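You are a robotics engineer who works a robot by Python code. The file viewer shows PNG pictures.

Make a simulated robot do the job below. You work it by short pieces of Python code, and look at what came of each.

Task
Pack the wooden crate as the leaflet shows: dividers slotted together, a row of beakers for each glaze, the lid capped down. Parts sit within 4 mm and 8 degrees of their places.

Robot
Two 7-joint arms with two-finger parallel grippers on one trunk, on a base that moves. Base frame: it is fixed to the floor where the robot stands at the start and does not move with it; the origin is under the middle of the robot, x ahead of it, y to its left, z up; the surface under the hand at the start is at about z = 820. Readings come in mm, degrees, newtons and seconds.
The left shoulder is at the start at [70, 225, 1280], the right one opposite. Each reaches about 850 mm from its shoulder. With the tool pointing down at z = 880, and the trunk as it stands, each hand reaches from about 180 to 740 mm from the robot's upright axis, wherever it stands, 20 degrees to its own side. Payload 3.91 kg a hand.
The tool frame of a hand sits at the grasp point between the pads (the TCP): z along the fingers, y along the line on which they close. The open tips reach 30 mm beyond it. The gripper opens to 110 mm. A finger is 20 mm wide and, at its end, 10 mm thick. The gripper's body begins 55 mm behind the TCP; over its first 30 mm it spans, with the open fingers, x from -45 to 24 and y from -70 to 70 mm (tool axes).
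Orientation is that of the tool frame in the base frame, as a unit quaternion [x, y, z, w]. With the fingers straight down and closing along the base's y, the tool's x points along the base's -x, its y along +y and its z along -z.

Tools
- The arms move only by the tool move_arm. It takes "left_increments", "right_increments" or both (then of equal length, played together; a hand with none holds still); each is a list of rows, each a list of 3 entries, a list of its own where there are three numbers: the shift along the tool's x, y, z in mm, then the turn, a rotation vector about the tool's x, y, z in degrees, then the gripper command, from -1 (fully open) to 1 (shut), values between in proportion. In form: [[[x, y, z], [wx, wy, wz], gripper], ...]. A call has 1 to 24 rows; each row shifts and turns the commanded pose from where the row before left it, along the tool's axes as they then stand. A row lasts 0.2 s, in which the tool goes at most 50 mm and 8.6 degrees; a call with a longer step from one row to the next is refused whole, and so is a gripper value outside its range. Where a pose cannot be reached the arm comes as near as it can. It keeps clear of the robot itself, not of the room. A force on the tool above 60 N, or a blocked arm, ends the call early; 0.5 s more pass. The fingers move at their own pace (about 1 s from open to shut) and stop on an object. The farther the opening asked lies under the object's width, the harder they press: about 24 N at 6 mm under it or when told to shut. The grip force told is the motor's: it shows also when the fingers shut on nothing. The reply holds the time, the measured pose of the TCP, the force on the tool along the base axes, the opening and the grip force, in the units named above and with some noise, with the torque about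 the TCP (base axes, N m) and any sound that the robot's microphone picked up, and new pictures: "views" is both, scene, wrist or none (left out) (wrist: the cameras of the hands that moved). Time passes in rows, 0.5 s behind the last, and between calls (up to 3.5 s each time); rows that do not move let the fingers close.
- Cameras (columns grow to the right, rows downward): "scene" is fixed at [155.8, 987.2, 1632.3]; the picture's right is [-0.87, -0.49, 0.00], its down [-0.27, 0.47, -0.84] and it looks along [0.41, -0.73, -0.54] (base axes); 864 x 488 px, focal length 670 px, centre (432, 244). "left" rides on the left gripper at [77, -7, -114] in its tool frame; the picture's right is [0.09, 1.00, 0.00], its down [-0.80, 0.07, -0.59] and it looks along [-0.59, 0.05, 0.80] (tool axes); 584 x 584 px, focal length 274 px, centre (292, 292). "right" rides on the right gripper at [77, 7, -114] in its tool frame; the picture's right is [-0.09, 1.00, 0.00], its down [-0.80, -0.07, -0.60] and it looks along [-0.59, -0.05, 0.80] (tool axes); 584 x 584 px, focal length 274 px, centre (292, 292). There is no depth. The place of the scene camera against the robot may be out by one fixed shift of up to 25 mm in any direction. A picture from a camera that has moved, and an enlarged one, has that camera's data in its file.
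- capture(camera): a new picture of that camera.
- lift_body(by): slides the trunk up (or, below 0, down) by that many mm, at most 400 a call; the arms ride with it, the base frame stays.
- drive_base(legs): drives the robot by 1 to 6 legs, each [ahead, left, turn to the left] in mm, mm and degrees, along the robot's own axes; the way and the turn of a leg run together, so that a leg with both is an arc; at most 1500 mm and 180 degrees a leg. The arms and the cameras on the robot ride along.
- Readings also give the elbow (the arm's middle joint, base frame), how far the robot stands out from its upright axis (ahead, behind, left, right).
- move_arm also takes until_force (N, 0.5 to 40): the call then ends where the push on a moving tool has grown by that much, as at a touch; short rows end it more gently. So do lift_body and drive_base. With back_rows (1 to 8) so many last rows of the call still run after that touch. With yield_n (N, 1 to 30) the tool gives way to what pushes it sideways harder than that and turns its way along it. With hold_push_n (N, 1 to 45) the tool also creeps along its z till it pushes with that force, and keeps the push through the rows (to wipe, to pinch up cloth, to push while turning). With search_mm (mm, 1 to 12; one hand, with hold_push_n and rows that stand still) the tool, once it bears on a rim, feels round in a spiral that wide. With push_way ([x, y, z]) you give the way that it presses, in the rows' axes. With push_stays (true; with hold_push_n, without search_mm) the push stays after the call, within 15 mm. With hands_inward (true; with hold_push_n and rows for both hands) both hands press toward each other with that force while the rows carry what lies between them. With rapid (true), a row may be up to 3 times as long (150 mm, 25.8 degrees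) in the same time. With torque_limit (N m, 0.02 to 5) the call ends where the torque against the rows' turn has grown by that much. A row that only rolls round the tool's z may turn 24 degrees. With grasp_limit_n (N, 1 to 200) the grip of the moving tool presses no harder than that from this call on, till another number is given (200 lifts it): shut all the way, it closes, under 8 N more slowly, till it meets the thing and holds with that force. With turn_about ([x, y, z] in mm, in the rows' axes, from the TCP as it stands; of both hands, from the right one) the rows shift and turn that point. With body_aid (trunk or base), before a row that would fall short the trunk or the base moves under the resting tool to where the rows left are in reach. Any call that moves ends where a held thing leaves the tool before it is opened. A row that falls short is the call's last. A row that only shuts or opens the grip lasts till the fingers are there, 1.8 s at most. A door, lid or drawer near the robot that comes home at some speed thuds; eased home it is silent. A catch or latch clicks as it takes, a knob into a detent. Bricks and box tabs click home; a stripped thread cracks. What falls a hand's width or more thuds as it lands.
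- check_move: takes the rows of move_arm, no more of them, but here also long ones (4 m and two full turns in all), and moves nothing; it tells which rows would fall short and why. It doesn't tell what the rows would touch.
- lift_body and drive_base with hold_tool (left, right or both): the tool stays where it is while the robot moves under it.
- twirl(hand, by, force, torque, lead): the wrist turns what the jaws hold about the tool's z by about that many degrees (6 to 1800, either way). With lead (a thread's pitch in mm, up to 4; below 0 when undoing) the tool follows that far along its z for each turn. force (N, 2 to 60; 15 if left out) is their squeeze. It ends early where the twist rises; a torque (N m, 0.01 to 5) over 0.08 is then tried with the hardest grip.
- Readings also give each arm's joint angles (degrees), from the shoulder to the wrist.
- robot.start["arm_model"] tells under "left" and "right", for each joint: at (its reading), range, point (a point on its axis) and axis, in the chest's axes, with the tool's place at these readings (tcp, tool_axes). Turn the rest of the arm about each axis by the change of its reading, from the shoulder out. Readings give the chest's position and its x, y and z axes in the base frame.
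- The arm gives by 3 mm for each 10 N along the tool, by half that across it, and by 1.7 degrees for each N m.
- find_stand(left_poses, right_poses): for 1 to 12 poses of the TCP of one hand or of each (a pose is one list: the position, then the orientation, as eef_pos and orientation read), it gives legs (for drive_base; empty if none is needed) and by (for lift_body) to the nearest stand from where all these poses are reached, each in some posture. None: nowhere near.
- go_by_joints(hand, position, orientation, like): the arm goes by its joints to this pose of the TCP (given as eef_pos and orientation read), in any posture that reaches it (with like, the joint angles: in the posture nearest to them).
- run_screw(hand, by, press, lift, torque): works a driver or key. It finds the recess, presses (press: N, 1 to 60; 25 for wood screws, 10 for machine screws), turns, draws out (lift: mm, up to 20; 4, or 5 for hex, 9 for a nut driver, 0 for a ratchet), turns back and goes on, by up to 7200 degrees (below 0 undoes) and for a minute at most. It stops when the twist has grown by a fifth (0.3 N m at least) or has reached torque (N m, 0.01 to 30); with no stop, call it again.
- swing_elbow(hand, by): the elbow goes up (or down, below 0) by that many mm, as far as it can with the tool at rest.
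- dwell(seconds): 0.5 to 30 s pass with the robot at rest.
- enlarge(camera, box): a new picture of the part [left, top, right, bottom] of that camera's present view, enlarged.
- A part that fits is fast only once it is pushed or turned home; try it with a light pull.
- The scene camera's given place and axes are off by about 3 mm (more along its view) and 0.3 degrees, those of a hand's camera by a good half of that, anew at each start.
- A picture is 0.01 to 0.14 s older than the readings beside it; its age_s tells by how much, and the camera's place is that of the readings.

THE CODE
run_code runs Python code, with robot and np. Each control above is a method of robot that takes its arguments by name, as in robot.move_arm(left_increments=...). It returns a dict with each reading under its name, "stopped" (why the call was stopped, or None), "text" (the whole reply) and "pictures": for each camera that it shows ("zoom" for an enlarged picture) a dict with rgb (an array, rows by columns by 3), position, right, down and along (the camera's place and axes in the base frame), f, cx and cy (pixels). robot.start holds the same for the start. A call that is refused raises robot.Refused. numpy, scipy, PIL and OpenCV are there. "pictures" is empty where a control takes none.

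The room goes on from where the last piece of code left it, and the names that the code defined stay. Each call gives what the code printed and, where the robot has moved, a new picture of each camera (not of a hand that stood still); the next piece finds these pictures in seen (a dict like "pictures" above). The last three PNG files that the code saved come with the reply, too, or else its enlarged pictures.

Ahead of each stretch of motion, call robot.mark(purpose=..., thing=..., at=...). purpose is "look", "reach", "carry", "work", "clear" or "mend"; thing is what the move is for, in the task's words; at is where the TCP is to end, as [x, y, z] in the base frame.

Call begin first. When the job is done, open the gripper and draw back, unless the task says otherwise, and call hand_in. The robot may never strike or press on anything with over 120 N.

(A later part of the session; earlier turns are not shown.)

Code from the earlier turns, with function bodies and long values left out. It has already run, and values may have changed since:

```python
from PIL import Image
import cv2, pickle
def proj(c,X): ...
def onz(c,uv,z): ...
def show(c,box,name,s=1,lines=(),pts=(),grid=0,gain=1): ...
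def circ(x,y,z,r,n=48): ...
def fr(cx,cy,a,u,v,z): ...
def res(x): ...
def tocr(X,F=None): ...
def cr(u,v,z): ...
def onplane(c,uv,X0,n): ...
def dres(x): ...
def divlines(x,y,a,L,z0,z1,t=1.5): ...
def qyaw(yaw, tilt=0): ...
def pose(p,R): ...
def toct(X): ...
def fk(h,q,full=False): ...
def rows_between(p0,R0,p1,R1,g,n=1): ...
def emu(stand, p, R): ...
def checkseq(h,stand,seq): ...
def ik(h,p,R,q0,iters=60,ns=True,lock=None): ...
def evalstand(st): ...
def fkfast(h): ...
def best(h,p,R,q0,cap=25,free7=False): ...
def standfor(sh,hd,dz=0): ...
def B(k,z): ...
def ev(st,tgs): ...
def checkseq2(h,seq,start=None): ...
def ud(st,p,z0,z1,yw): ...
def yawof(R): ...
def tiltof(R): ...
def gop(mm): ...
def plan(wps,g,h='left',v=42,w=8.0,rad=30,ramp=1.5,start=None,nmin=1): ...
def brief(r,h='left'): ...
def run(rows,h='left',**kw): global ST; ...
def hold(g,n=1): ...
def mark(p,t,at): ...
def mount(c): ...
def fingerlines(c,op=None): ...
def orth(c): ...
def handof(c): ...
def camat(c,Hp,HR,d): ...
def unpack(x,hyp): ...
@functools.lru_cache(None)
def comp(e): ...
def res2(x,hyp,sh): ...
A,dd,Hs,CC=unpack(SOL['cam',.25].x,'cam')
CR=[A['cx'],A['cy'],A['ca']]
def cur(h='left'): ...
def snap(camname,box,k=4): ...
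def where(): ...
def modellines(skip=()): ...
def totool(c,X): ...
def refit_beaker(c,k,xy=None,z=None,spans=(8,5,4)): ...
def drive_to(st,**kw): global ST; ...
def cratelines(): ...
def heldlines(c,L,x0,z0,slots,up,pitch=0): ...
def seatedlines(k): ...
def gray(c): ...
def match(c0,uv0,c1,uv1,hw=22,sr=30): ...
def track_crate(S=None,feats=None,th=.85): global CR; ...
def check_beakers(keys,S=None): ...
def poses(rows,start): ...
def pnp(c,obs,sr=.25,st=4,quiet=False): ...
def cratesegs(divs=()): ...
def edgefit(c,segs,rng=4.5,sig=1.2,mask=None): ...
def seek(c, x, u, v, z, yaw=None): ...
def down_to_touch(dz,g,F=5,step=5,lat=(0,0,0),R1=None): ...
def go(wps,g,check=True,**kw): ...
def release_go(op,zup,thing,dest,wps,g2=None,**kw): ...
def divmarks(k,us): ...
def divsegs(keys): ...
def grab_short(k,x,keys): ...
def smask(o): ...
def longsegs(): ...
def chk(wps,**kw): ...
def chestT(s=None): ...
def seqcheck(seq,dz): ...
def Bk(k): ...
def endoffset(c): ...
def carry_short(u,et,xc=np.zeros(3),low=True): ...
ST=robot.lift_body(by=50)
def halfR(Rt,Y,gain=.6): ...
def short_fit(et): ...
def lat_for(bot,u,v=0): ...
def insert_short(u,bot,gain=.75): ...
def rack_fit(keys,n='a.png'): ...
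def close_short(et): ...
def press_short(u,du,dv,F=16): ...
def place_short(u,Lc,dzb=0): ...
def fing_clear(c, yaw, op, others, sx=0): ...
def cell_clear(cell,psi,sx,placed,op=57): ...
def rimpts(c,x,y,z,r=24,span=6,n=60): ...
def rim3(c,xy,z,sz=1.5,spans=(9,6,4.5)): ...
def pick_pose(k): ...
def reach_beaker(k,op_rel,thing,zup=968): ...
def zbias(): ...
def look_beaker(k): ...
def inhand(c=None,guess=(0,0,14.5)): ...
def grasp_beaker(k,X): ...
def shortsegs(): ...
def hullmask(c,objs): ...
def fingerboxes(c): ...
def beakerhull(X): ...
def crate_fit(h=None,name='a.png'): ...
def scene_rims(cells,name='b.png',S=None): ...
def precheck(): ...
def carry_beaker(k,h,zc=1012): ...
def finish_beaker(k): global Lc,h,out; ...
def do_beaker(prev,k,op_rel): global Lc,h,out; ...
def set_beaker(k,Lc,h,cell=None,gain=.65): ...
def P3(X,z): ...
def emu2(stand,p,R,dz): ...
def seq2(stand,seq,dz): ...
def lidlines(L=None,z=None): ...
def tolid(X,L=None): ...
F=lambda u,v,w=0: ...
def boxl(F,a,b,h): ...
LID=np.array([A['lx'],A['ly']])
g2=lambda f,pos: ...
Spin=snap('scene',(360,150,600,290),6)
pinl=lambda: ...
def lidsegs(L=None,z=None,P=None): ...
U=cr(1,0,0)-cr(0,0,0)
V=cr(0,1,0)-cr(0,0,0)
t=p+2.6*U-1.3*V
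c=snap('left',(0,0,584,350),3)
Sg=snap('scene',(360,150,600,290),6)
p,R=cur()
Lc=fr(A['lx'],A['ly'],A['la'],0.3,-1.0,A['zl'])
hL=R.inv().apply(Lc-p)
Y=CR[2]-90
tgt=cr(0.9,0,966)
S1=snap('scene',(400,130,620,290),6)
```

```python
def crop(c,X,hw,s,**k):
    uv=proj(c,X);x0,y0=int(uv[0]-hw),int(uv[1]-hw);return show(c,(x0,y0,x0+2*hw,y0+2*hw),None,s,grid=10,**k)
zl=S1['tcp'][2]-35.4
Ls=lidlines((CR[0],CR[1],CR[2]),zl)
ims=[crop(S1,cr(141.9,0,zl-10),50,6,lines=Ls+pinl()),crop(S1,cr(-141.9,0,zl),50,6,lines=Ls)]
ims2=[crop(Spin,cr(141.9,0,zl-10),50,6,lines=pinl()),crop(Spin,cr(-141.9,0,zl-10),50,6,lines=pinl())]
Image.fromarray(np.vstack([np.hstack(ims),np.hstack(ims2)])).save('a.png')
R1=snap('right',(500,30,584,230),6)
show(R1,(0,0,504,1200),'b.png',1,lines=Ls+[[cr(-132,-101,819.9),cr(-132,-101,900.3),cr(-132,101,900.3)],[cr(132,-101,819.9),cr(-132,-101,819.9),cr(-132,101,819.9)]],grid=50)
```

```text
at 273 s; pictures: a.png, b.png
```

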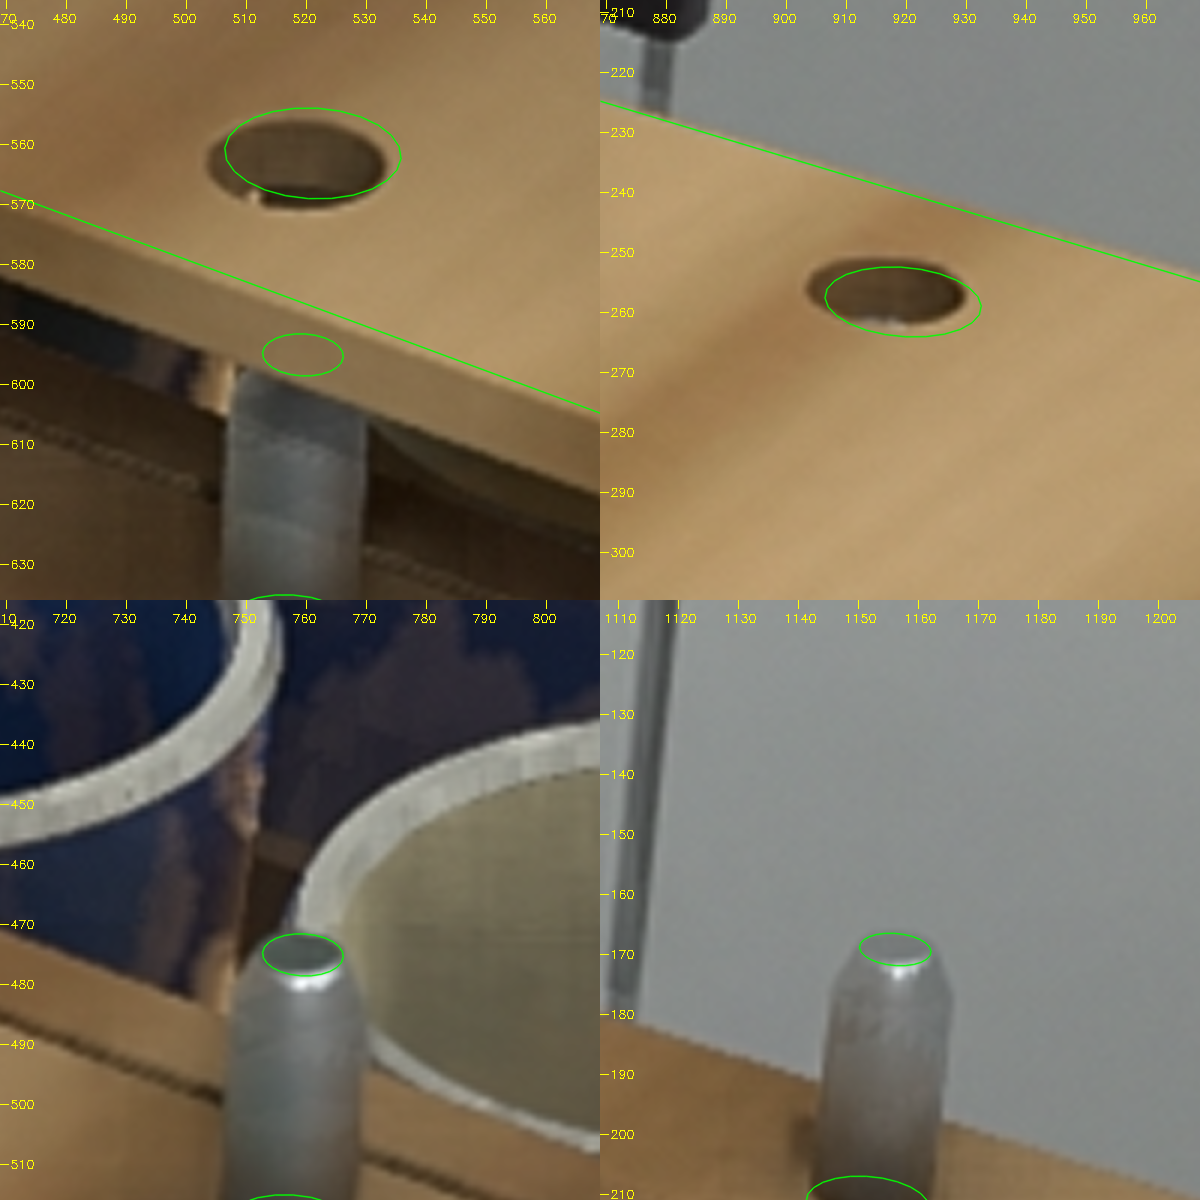

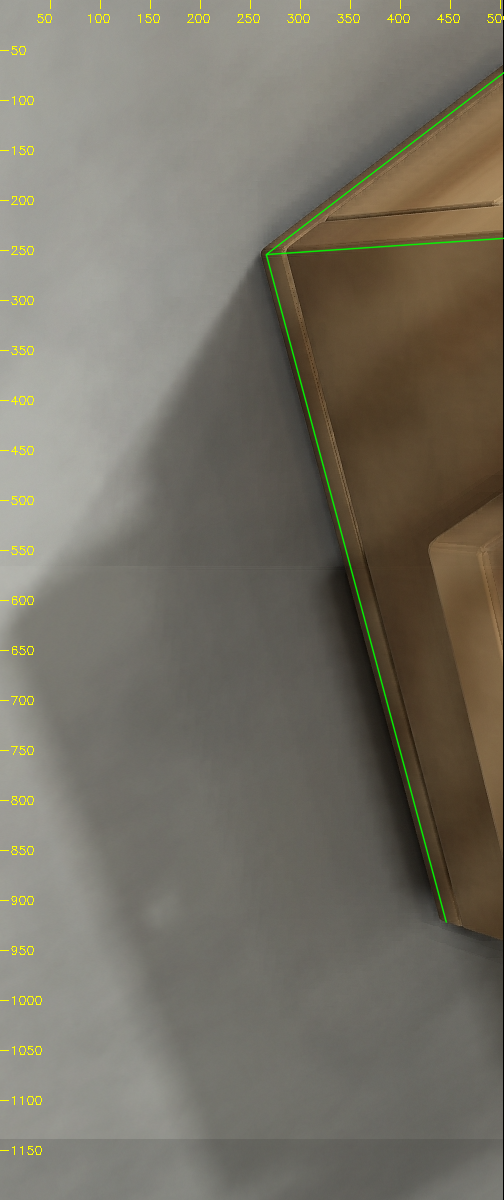

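```python
Rh=halfR(S1['Rt'],Y,.7)
down_to_touch(32,1,F=4,step=4,lat=-0.6*U-0.5*V,R1=Rh)
S2=snap('scene',(400,130,620,290),6);print(S2['tcp'],tocr(S2['tcp']),yawof(S2['Rt'])-CR[2],tiltof(S2['Rt']))
show(S2,(0,0,1320,960),'b.png',1.1,lines=lidlines((CR[0],CR[1],CR[2]),904.5)+pinl(),grid=100)
```

```text
t 274.9 pos [616.0, -225.3, 942.6] yaw -97.54 tilt [-0.09 -0.08] F [0.1, -0.5, -0.4] T [0.02, -0.01, -0.01] open 13.8 grip 23.9 q [89.7, 71.3, -115.1, 113.2, -66.2, -9.9, 76.4] STOP stopped in row 9 (left hand): the force on the tool changed by as much as was asked; the commanded pose now lies on the row's line, as far along as the tool got
{"left joints allow a turn about the tool's z of": [250.0, -90.0]}
[ 616.35 -224.72  942.45] [  1.51  -0.   942.45] -89.90275107789905 [-0.04 -0.03]
at 275 s; pictures: scene, left, b.png
```

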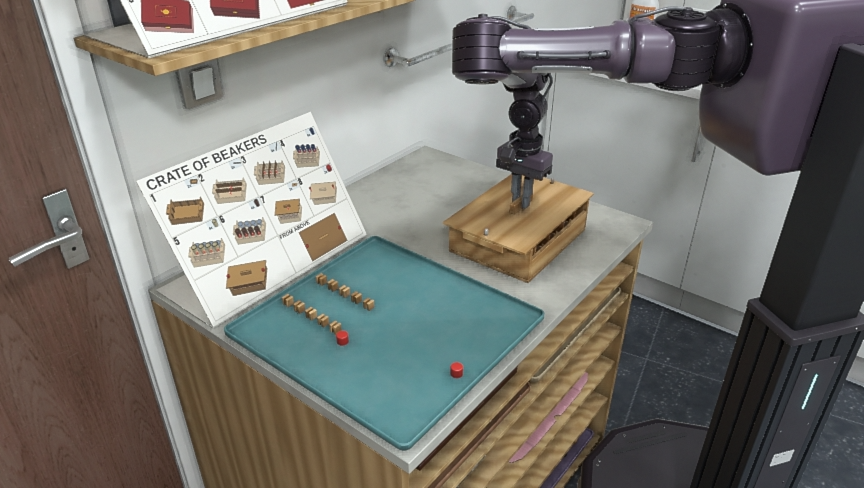

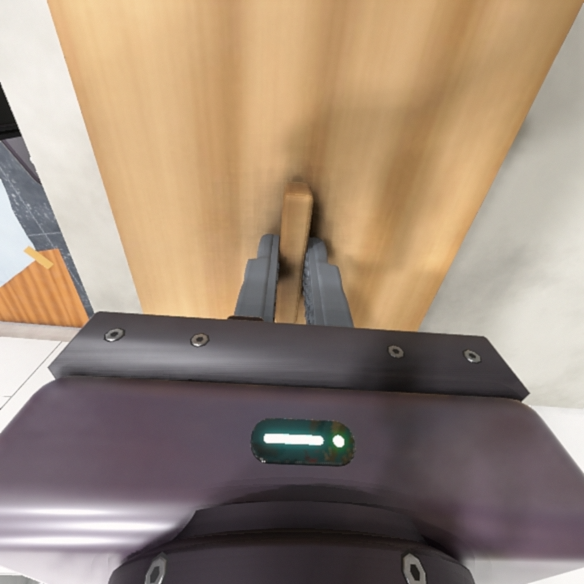

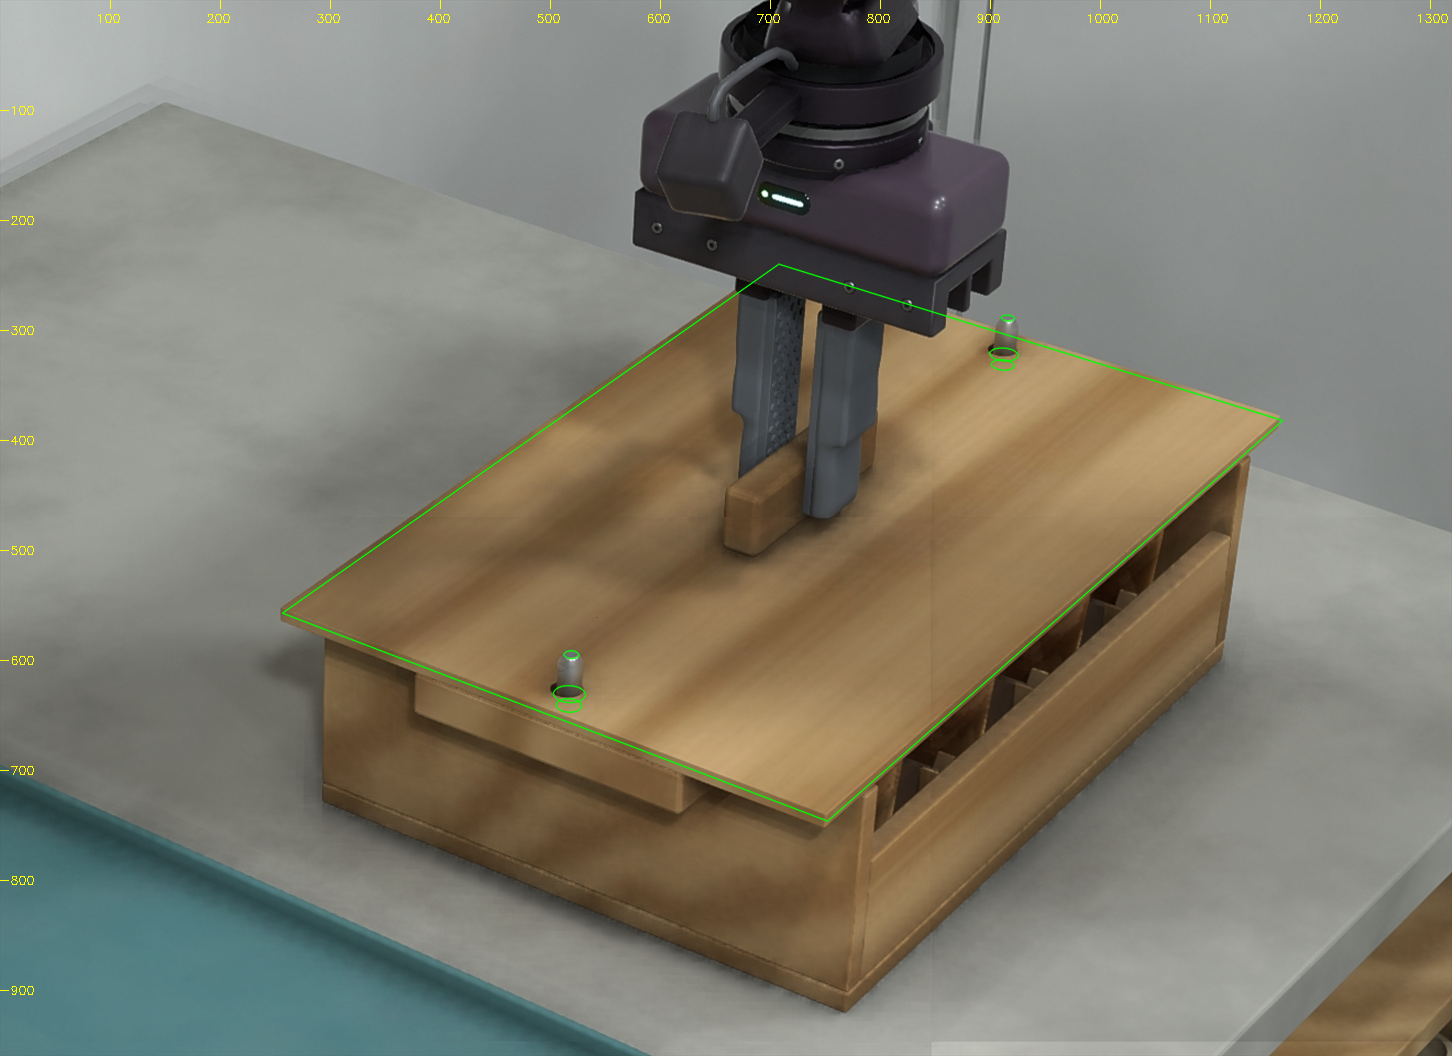

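```python
from scipy.optimize import minimize, least_squares
SC=snap('scene',(270,280,480,390),6)
def redmask(c):
    im=c['rgb'].astype(float);return (im[...,0]-np.maximum(im[...,1],im[...,2]))/(im[...,0]+15)
def cyl(x,y,z0,z1,r,n=48,b=1.0):
    t=np.linspace(0,2*np.pi,n,endpoint=False)
    return np.vstack([np.c_[x+rr*np.cos(t),y+rr*np.sin(t),np.full(n,z)] for z,rr in((z0,r-b*.5),(z0+b*.5,r),(z1-b,r),(z1,r-b))])
def redcontour(c,X,rad,th=.42):
    m=(cv2.GaussianBlur(redmask(c).astype(np.float32),(0,0),.8)>th).astype(np.uint8);uv=proj(c,X)
    cs,_=cv2.findContours(m,cv2.RETR_EXTERNAL,cv2.CHAIN_APPROX_NONE)
    cs=[k for k in cs if len(k)>30 and np.linalg.norm(k[:,0].mean(0)-uv)<rad];k=max(cs,key=len);return k[:,0]+.5
def hulldist(c,P,pts):
    h=cv2.convexHull(proj(c,P).astype(np.float32));return np.array([cv2.pointPolygonTest(h,(float(a),float(b)),True) for a,b in pts])
CAP={}
for n,X in(('c1',(537.5,229.5)),('c2',(758,257))):
    pts=redcontour(SC,np.r_[X,833],60)
    s=least_squares(lambda x:hulldist(SC,cyl(x[0],x[1],824.3,824.3+x[2],x[3]),pts)-.3,[*X,17,10],diff_step=None,x_scale=1,loss='soft_l1',jac=lambda x:np.stack([(hulldist(SC,cyl(*(lambda y:(y[0],y[1],824.3,824.3+y[2],y[3]))(x+e*.1)),pts)-hulldist(SC,cyl(*(lambda y:(y[0],y[1],824.3,824.3+y[2],y[3]))(x-e*.1)),pts))/.2 for e in np.eye(4)],1))
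    print(n,s.x,np.std(s.fun),toct(np.r_[s.x[:2],824]));CAP[n]=s.x
x=CAP['c2'];show(SC,(250,180,560,420),'a.png',4,grid=20,lines=[circ(x[0],x[1],z,x[3]) for z in(824.3,824.3+x[2])])
```

```text
c1 [537.02 231.03  19.03  10.21] 0.7821028115234981 [492.9  314.35 824.  ]
c2 [758.01 258.61  18.92  10.3 ] 0.536061262610999 [706.58 377.09 824.  ]
at 275 s; pictures: a.png
```

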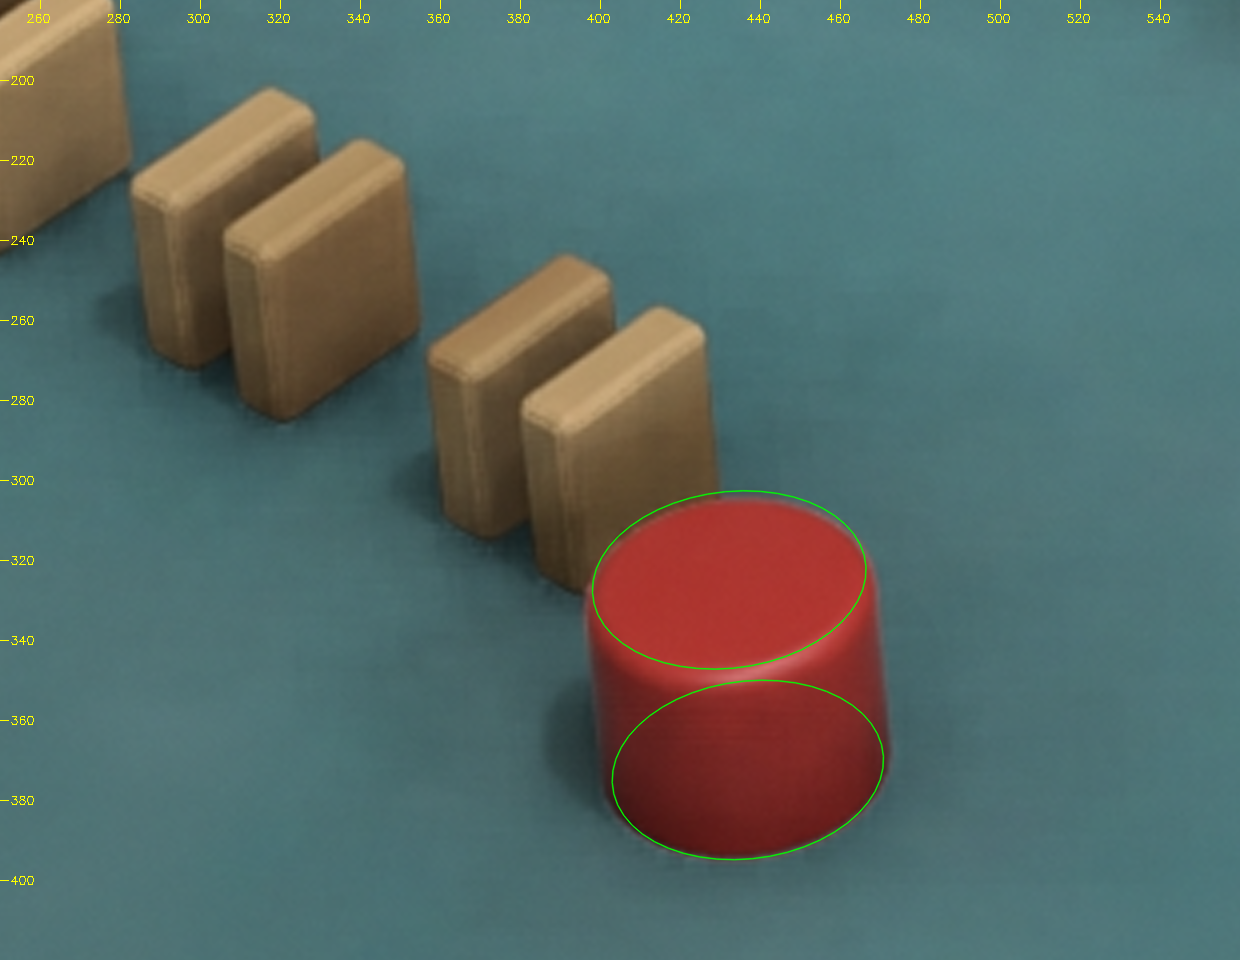

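```python
for uv in[(396,330),(372,316),(321,286),(355,261),(298,273)]:
    print(uv,(toct(onz(SC,uv,824.3))-toct(np.r_[CAP['c2'][:2],824.3])).round(1))
c1,c2=CAP['c1'][:2],CAP['c2'][:2]
for Yc in(-97.5,-70,-45):
    print(Yc,seqcheck([(cr(0,0,975),Y),((*c2,930),Yc),((*c2,856),Yc),((*c2,975),Yc),(cr(-141.9,0,985),Yc),(cr(-141.9,0,935),Yc),(cr(-141.9,0,985),Yc),(cr(100,0,985),Yc),((*c1,930),Yc),((*c1,856),Yc),((*c1,975),Yc),(cr(141.9,0,975),Yc),(cr(141.9,0,935),Yc)],0))
```

```text
(396, 330) [23.9 -6.1  0. ]
(372, 316) [34.6 -6.2  0. ]
(321, 286) [57.5 -6.4  0. ]
(355, 261) [ 58.  -21.6  -0. ]
(298, 273) [67.8 -6.3  0. ]
-97.5 ok
-70 ok
-45 ok
at 275 s; pictures: scene
```

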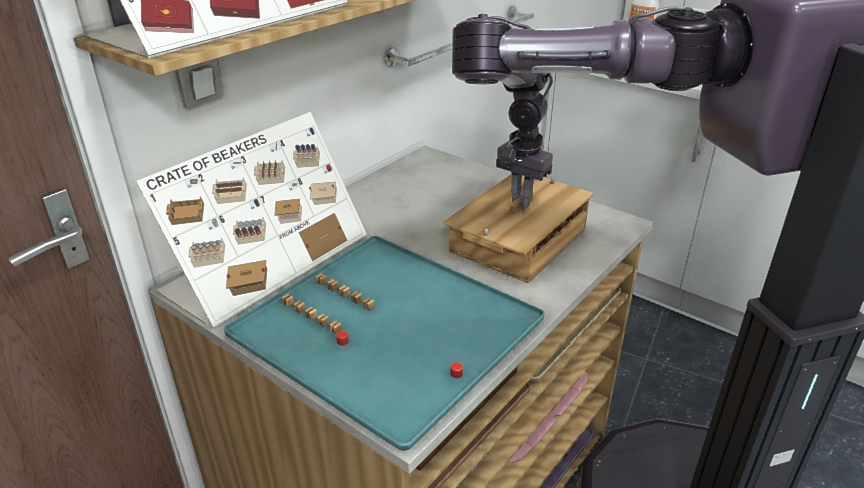

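```python
Yc=-60
release_go(38,976,'lid',('cap',[c2[0],c2[1],857.5]),[([c2[0],c2[1],940],Yc),([c2[0],c2[1],893],Yc)],rad=[24,35],v=44)
c=snap('left',(150,60,440,330),4);print(c['tcp'],yawof(c['Rt']),tiltof(c['Rt']))
def fitcap(c,X0,fixz=None,fixr=None,rad=250,th=.42,excl=None,h=19.5):
    pts=redcontour(c,np.array(X0)+[0,0,8],rad,th)
    if excl: pts=pts[~excl(pts)]
    def f(x):
        z0=fixz if fixz is not None else x[2]
        return hulldist(c,cyl(x[0],x[1],z0,z0+(x[2] if fixz is not None else h),fixr or x[3],b=1.5),pts)-.3
    J=lambda x:np.stack([(f(x+e*.1)-f(x-e*.1))/.2 for e in np.eye(4)],1)+1e-9
    s=least_squares(f,[X0[0],X0[1],h if fixz is not None else X0[2],11],jac=J,loss='soft_l1');return s.x,np.std(s.fun)
x,e=fitcap(c,[*c2,824.3],fixz=824.3);print(x,e,totool(c,np.r_[x[:2],824.3]))
show(c,(0,0,1160,1080),'a.png',1,lines=[circ(x[0],x[1],z,x[3]) for z in(824.3,824.3+x[2])]+[{'c':(0,0,255),'p':circ(*c2,824.3+19,11)}]);Lc2=c
S3=snap('scene',(400,130,620,290),6);show(S3,(200,100,1200,960),'b.png',1.2,lines=lidlines((CR[0],CR[1],CR[2]),905.3)+pinl(),grid=100)
```

```text
t 275.7 pos [616.0, -225.7, 942.8] yaw -97.54 tilt [-0.09 -0.08] F [0.1, -0.1, 0.6] T [0.02, 0.02, -0.02] open 37.4 grip 0.0 q [89.7, 71.2, -115.1, 113.0, -66.2, -9.8, 76.4]  
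{"left joints allow a turn about the tool's z of": [250.0, -90.0]}
t 279.4 pos [759.5, 257.9, 892.8] yaw -60.10 tilt [ 0.04 -0.16] F [1.1, 0.0, 0.5] T [0.01, 0.0, -0.01] open 37.4 grip 0.0 q [85.1, 93.5, -142.1, 49.2, -40.3, 33.5, 45.8]  
{"left joints allow a turn about the tool's z of": [220.0, -120.0]}
[758.49 259.79 891.86] -59.829071508119 [ 0.17 -0.03]
[757.34 258.59  19.61  10.45] 2.490440025367504 [-0.33 -1.75 67.56]
at 279 s; pictures: scene, left, a.png, b.png
```

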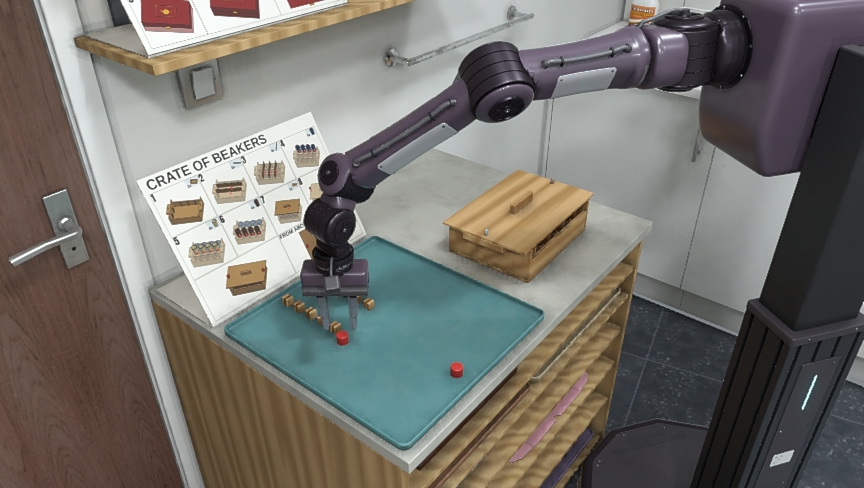

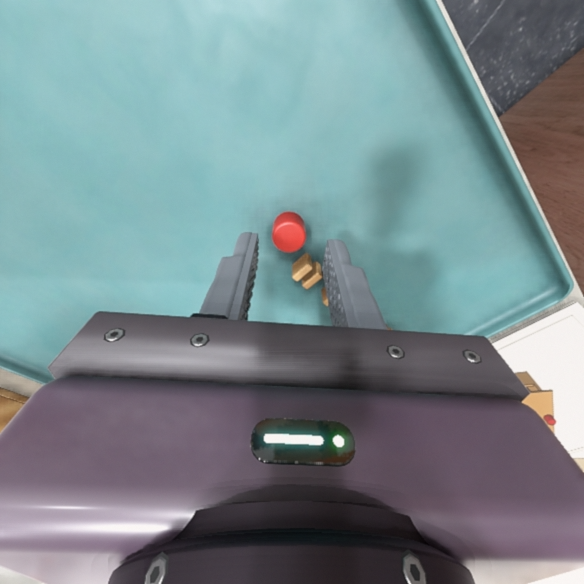

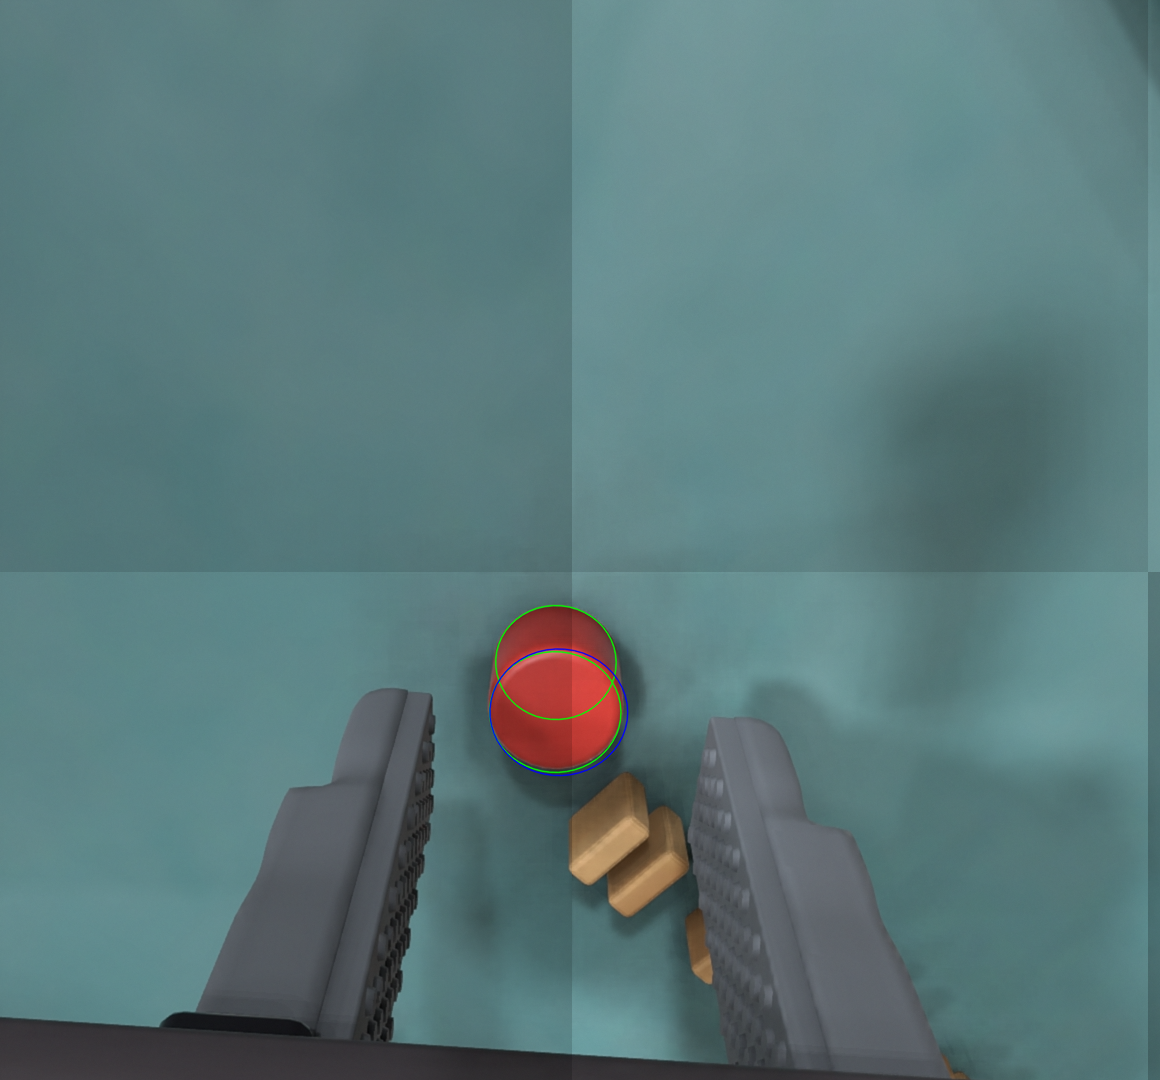

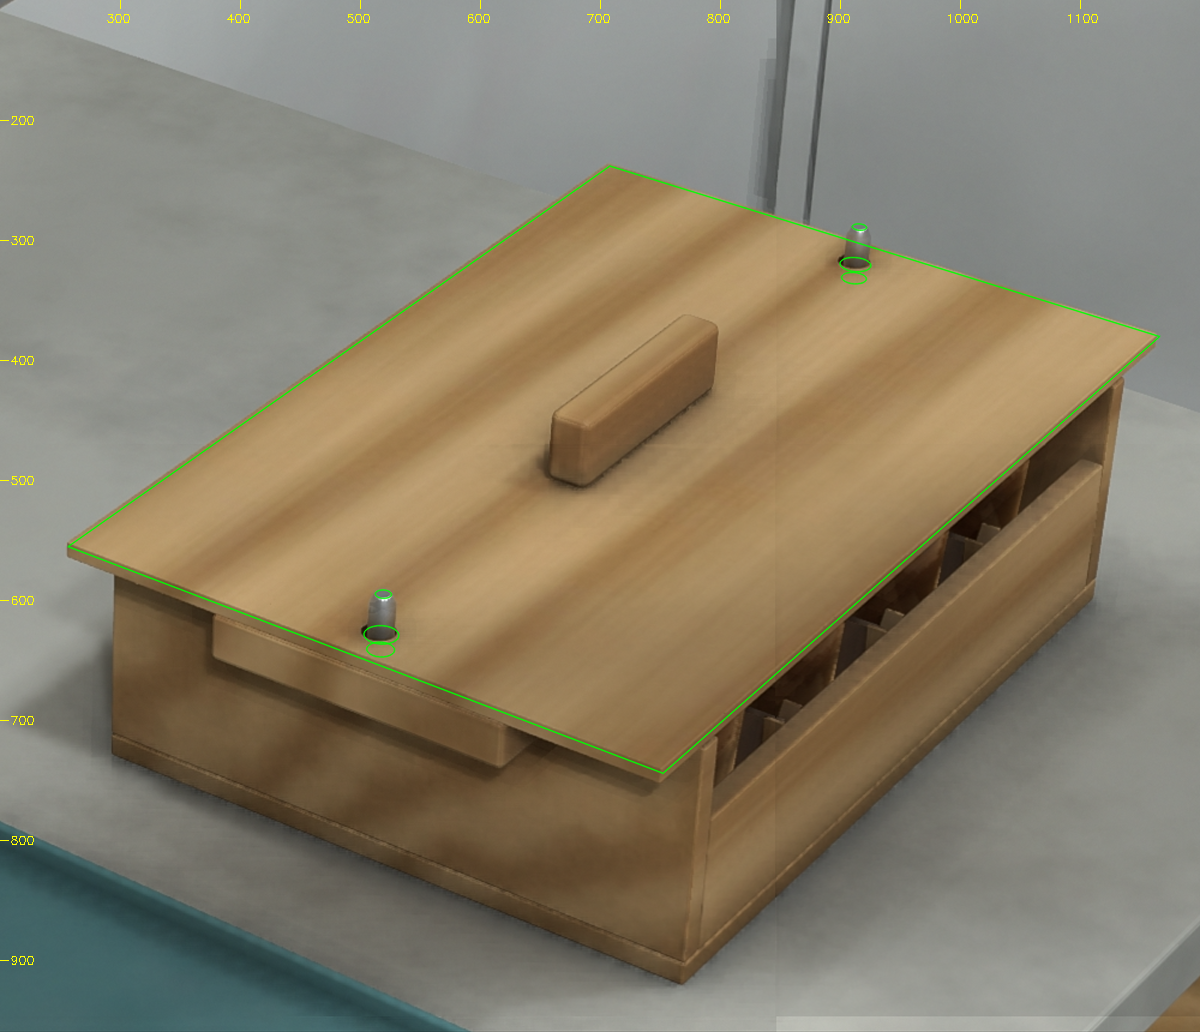

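```python
p,R=cur();t=p+R.apply([-0.2,-1.3,0]);t[2]=p[2]-33.8
go([([t[0],t[1],875],Yc),(t,Yc)],gop(34),rad=[6],v=12,until_force=8)
if not ST['stopped']: run(hold(1))
c=snap('left',(200,150,390,340),6);print(c['tcp'],yawof(c['Rt']),tiltof(c['Rt']));Lg2=c
def toolcirc(c,x,y,z,r): return c['tcp']+c['Rt'].apply([[x+r*np.cos(t),y+r*np.sin(t),z] for t in np.linspace(0,2*np.pi,49)])
zb=c['tcp'][2]-824.3
show(c,(250,250,900,900),'a.png',1.6,lines=[toolcirc(c,0,0,zb,11),toolcirc(c,0,0,zb-19.5,11)],grid=50)
Sg=snap('scene',(310,300,380,360),6);show(Sg,(0,0,420,360),'b.png',2.5,grid=50)
```

```text
t 281.2 pos [757.4, 256.0, 858.7] yaw -60.41 tilt [-0.06 -0.1 ] F [-1.5, -0.4, 0.1] T [0.02, -0.02, -0.01] open 33.8 grip 0.1 q [71.2, 86.6, -147.8, 48.4, -17.1, 39.2, 65.7]  
{"left joints allow a turn about the tool's z of": [230.0, -110.0]}
t 282.1 pos [756.8, 256.2, 859.6] yaw -60.41 tilt [-0.12 -0.2 ] F [-0.6, -0.3, 0.2] T [0.01, 0.0, 0.02] open 20.9 grip 23.7 q [71.4, 86.7, -147.7, 48.4, -17.5, 39.2, 65.4]  
{"left joints allow a turn about the tool's z of": [230.0, -110.0]}
[757.99 256.98 857.72] -60.3329932800008 [-0.1  -0.09]
at 282 s; pictures: scene, left, a.png, b.png
```

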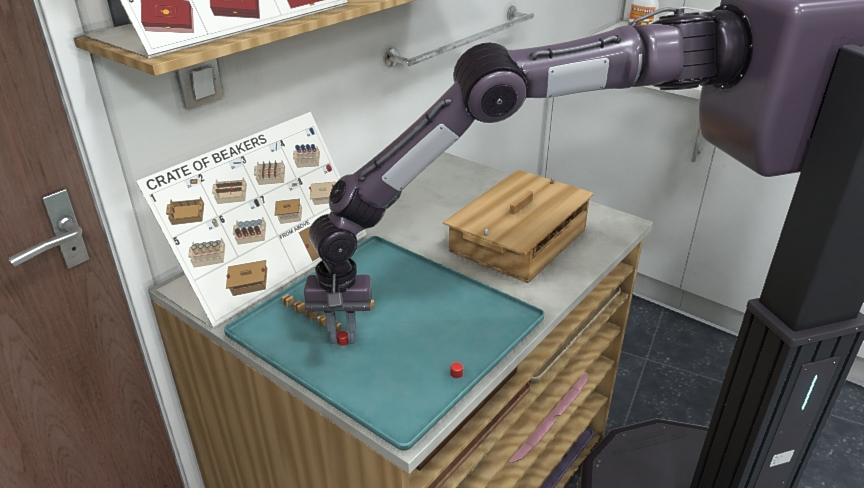

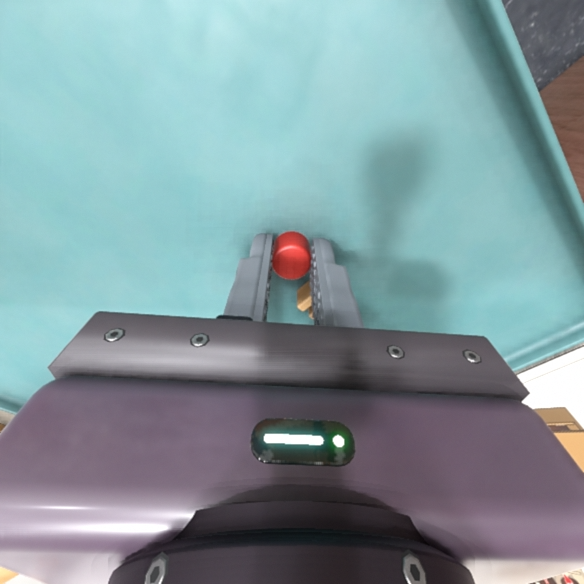

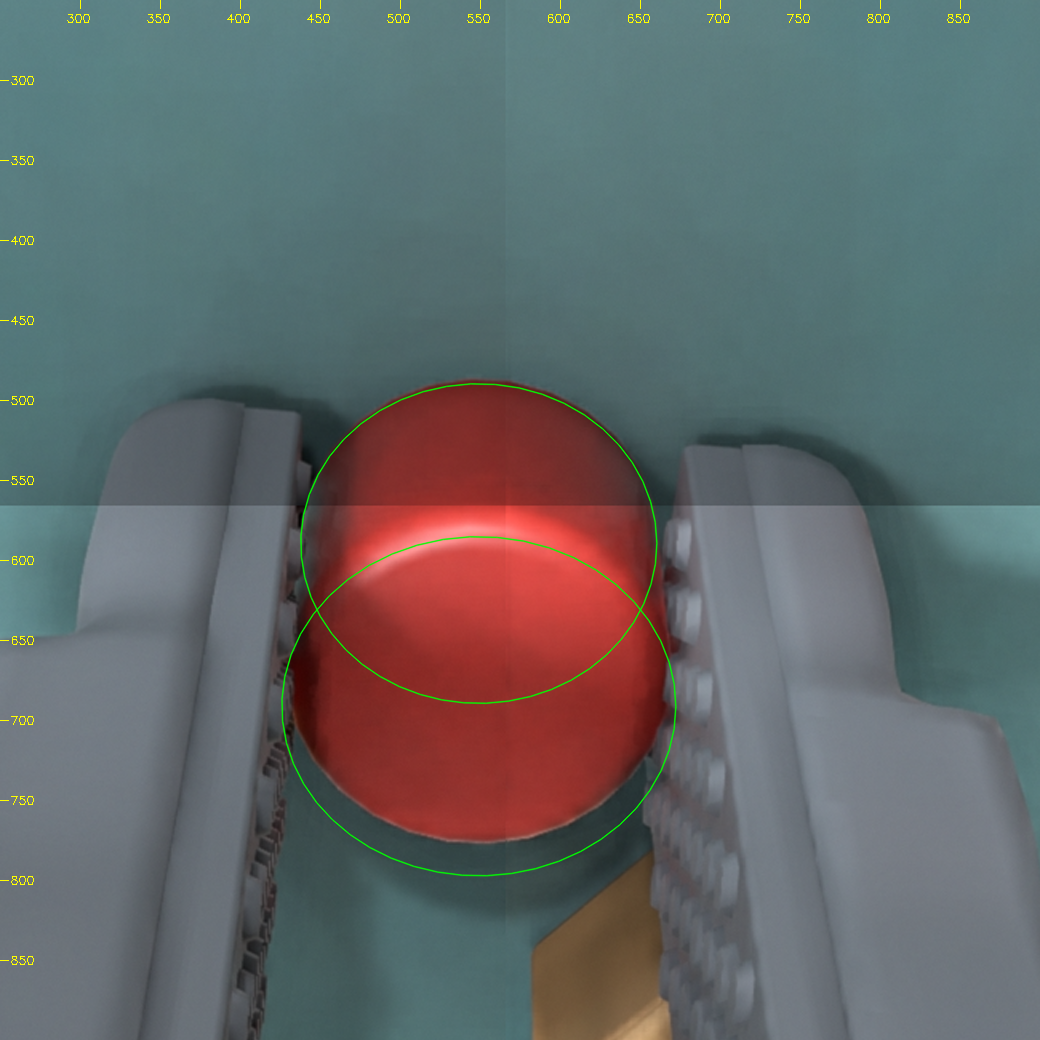

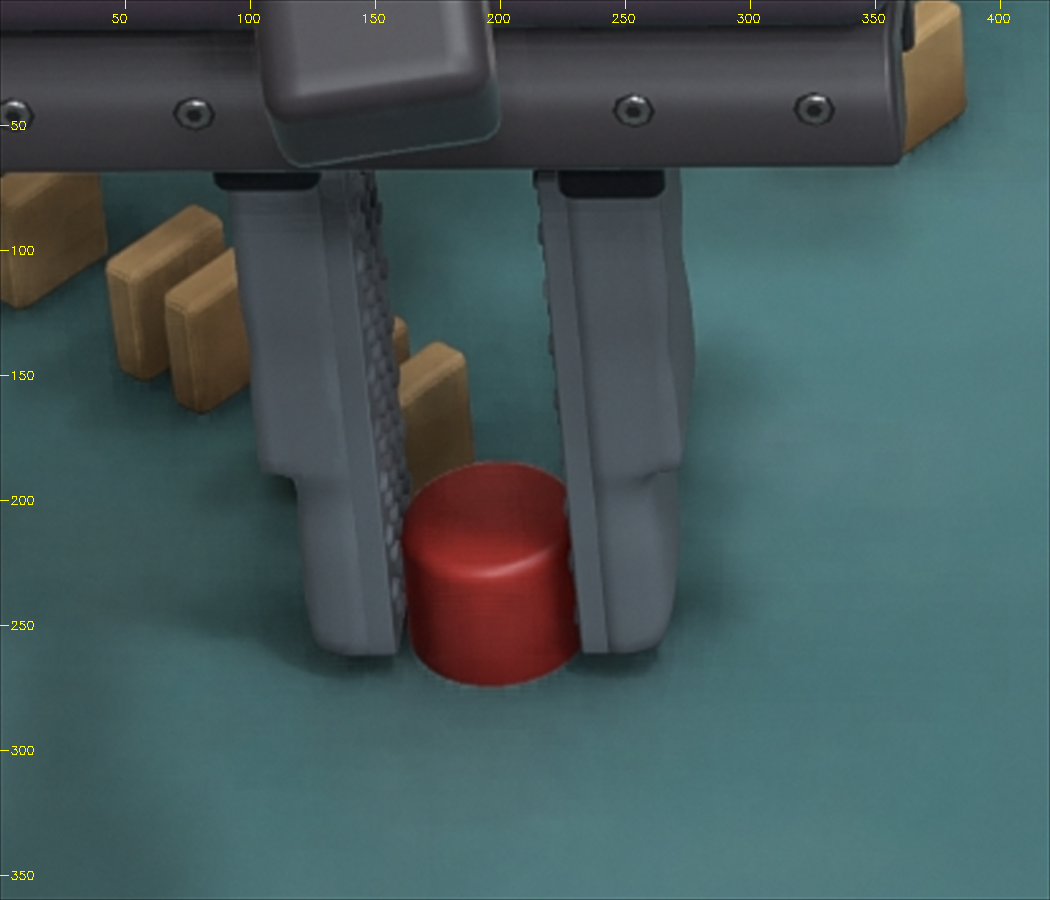

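```python
p,R=cur()
mark('carry','cap',cr(-141.9,0,938.8))
Yc=-64
go([([p[0],p[1],925],-60.3),(cr(190,30,984),Yc),(cr(-141.9,0,984),Yc),(cr(-141.9,0,968),Yc)],1,rad=[35,80,14],v=44,ramp=2)
def pinview(s):
    c=snap('left',(200,130,390,320),6);print('hand',tocr(c['tcp']),yawof(c['Rt']),tiltof(c['Rt']))
    uv=proj(c,cr(s*141.9,0,912));x0,y0=int(uv[0]-220),int(uv[1]-170)
    show(c,(x0,y0,x0+440,y0+520),'a.png',2.2,lines=[circ(*cr(s*141.9,1,905.3),5),circ(*cr(s*141.9,0,905.3),4),circ(*cr(s*141.9,0,919),2.3),toolcirc(c,0.4,0,33.5,10.8)],grid=20)
    uv=proj(S3,cr(s*141.9,0,925));u0,v0=400+uv[0]/6,130+uv[1]/6
    S=snap('scene',(int(u0-20),int(v0-22),int(u0+20),int(v0+14)),6)
    show(S,(0,0,240,216),'b.png',4.5,lines=[circ(*cr(s*141.9,0,905.3),4),circ(*cr(s*141.9,0,919),2.3),toolcirc(c,0.4,0,33.5,10.8)],grid=20)
    return c,S
Lv,Sv=pinview(-1)
```

```text
t 286.9 pos [599.2, -366.4, 970.1] yaw -64.01 tilt [ 0.01 -0.41] F [0.0, -0.5, -0.2] T [0.01, 0.01, -0.02] open 20.9 grip 23.8 q [87.6, 46.4, -105.4, 99.9, -72.8, -4.7, 123.2]  
{"left joints allow a turn about the tool's z of": [310.0, -50.0]}
hand [-139.24    1.78  969.01] -63.92886397094713 [-0.11 -0.25]
at 287 s; pictures: scene, left, a.png, b.png
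```

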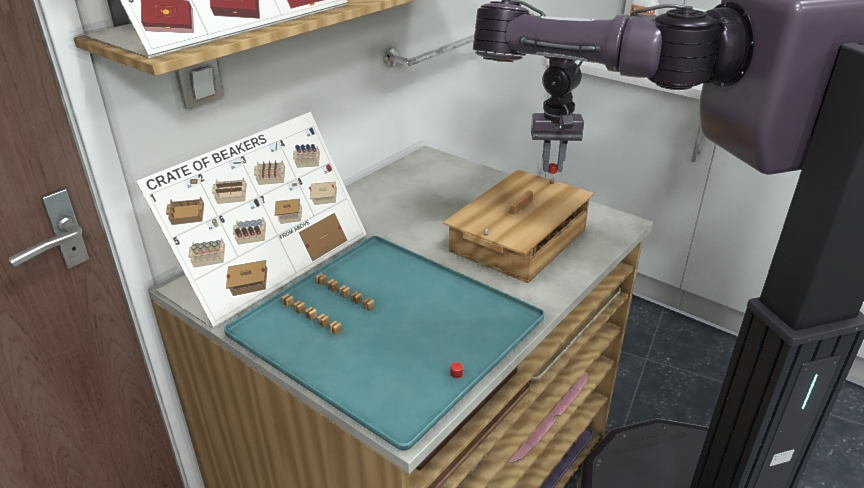

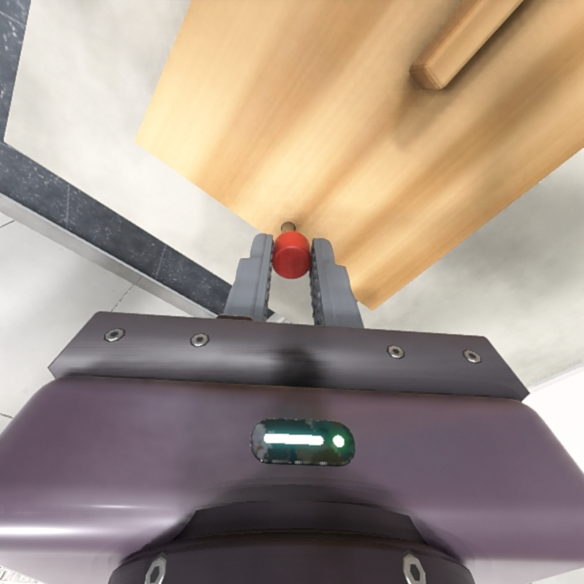

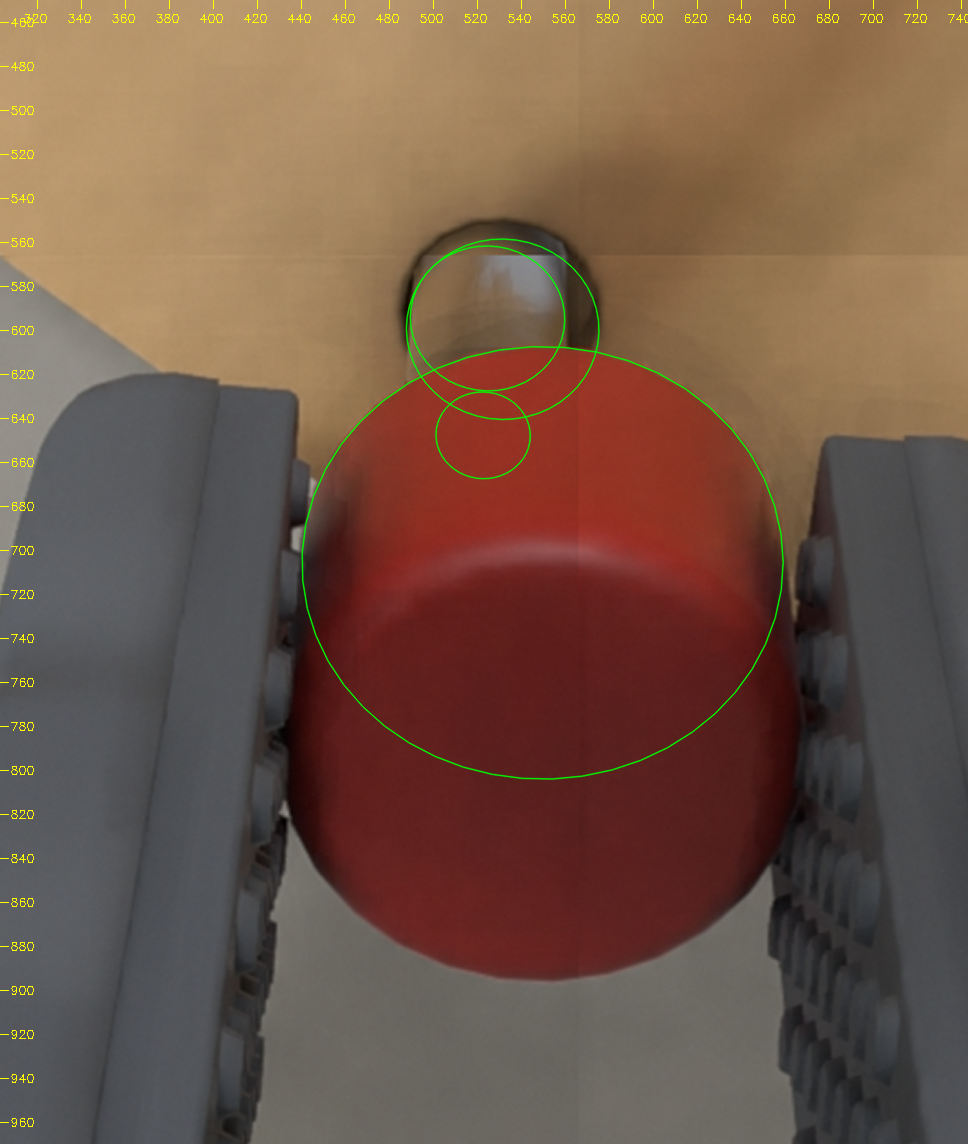

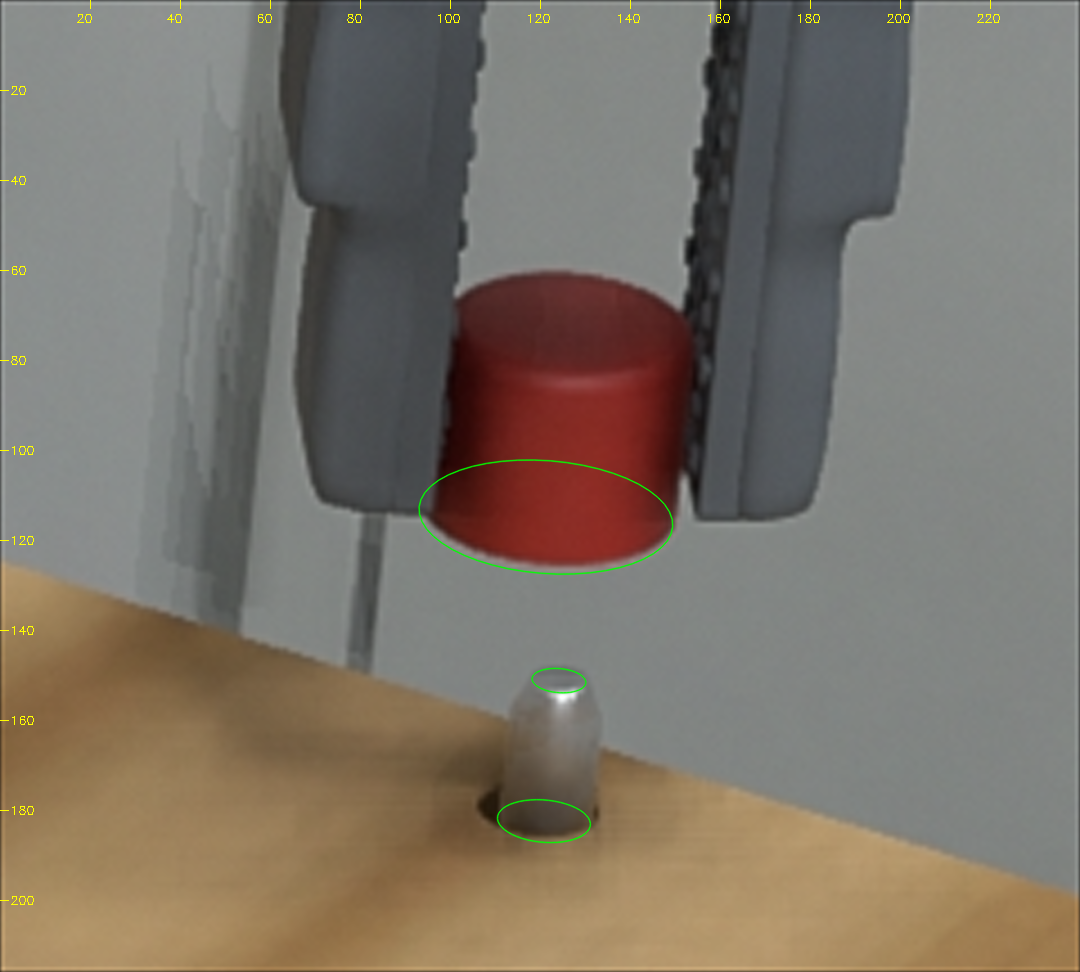

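```python
LIDP=lambda u,v,w=0: cr(u,v+1.0,905.3+w)
def lidsegs2():
    S=lidsegs(P=LIDP)
    return S
def capmask(c): return hullmask(c,fingerboxes(c)+[toolcirc(c,0.4,0,z,11.5) for z in(14,34)])
def lidfit(name='a.png'):
    c=snap('left',(0,0,584,335),3)
    d,x=edgefit(c,lidsegs2(),mask=capmask(c),rng=3)
    show(d,[0,0,1752,1005],name,.75,lines=lidlines((*cr(0,1,0)[:2],CR[2]),905.3)+boxl(LIDP,40,7,24))
    return c,d,x
c0,d0,x0=lidfit()
print('pin in tool (raw)',totool(c0,cr(-141.9,0,919)),'(fit)',totool(d0,cr(-141.9,0,919)))
Xh=onz(Lv,(530,591),905.3);print('hole in tool',totool(Lv,Xh),'in crate',tocr(Xh))
```

```text
corr [-0.43 -0.59  0.9  -0.    0.03  0.  ] score 0.39 (median 0.09) n 75 | true hand in crate [-139.88    1.44  969.91] yaw-crate -56.37 tilt [-0.14 -0.25]
pin in tool (raw) [-1.08 -2.78 50.03] (fit) [-0.74 -2.1  50.93]
hole in tool [-0.48 -2.16 63.72] in crate [-141.12    0.17  905.3 ]
at 287 s; pictures: a.png
```

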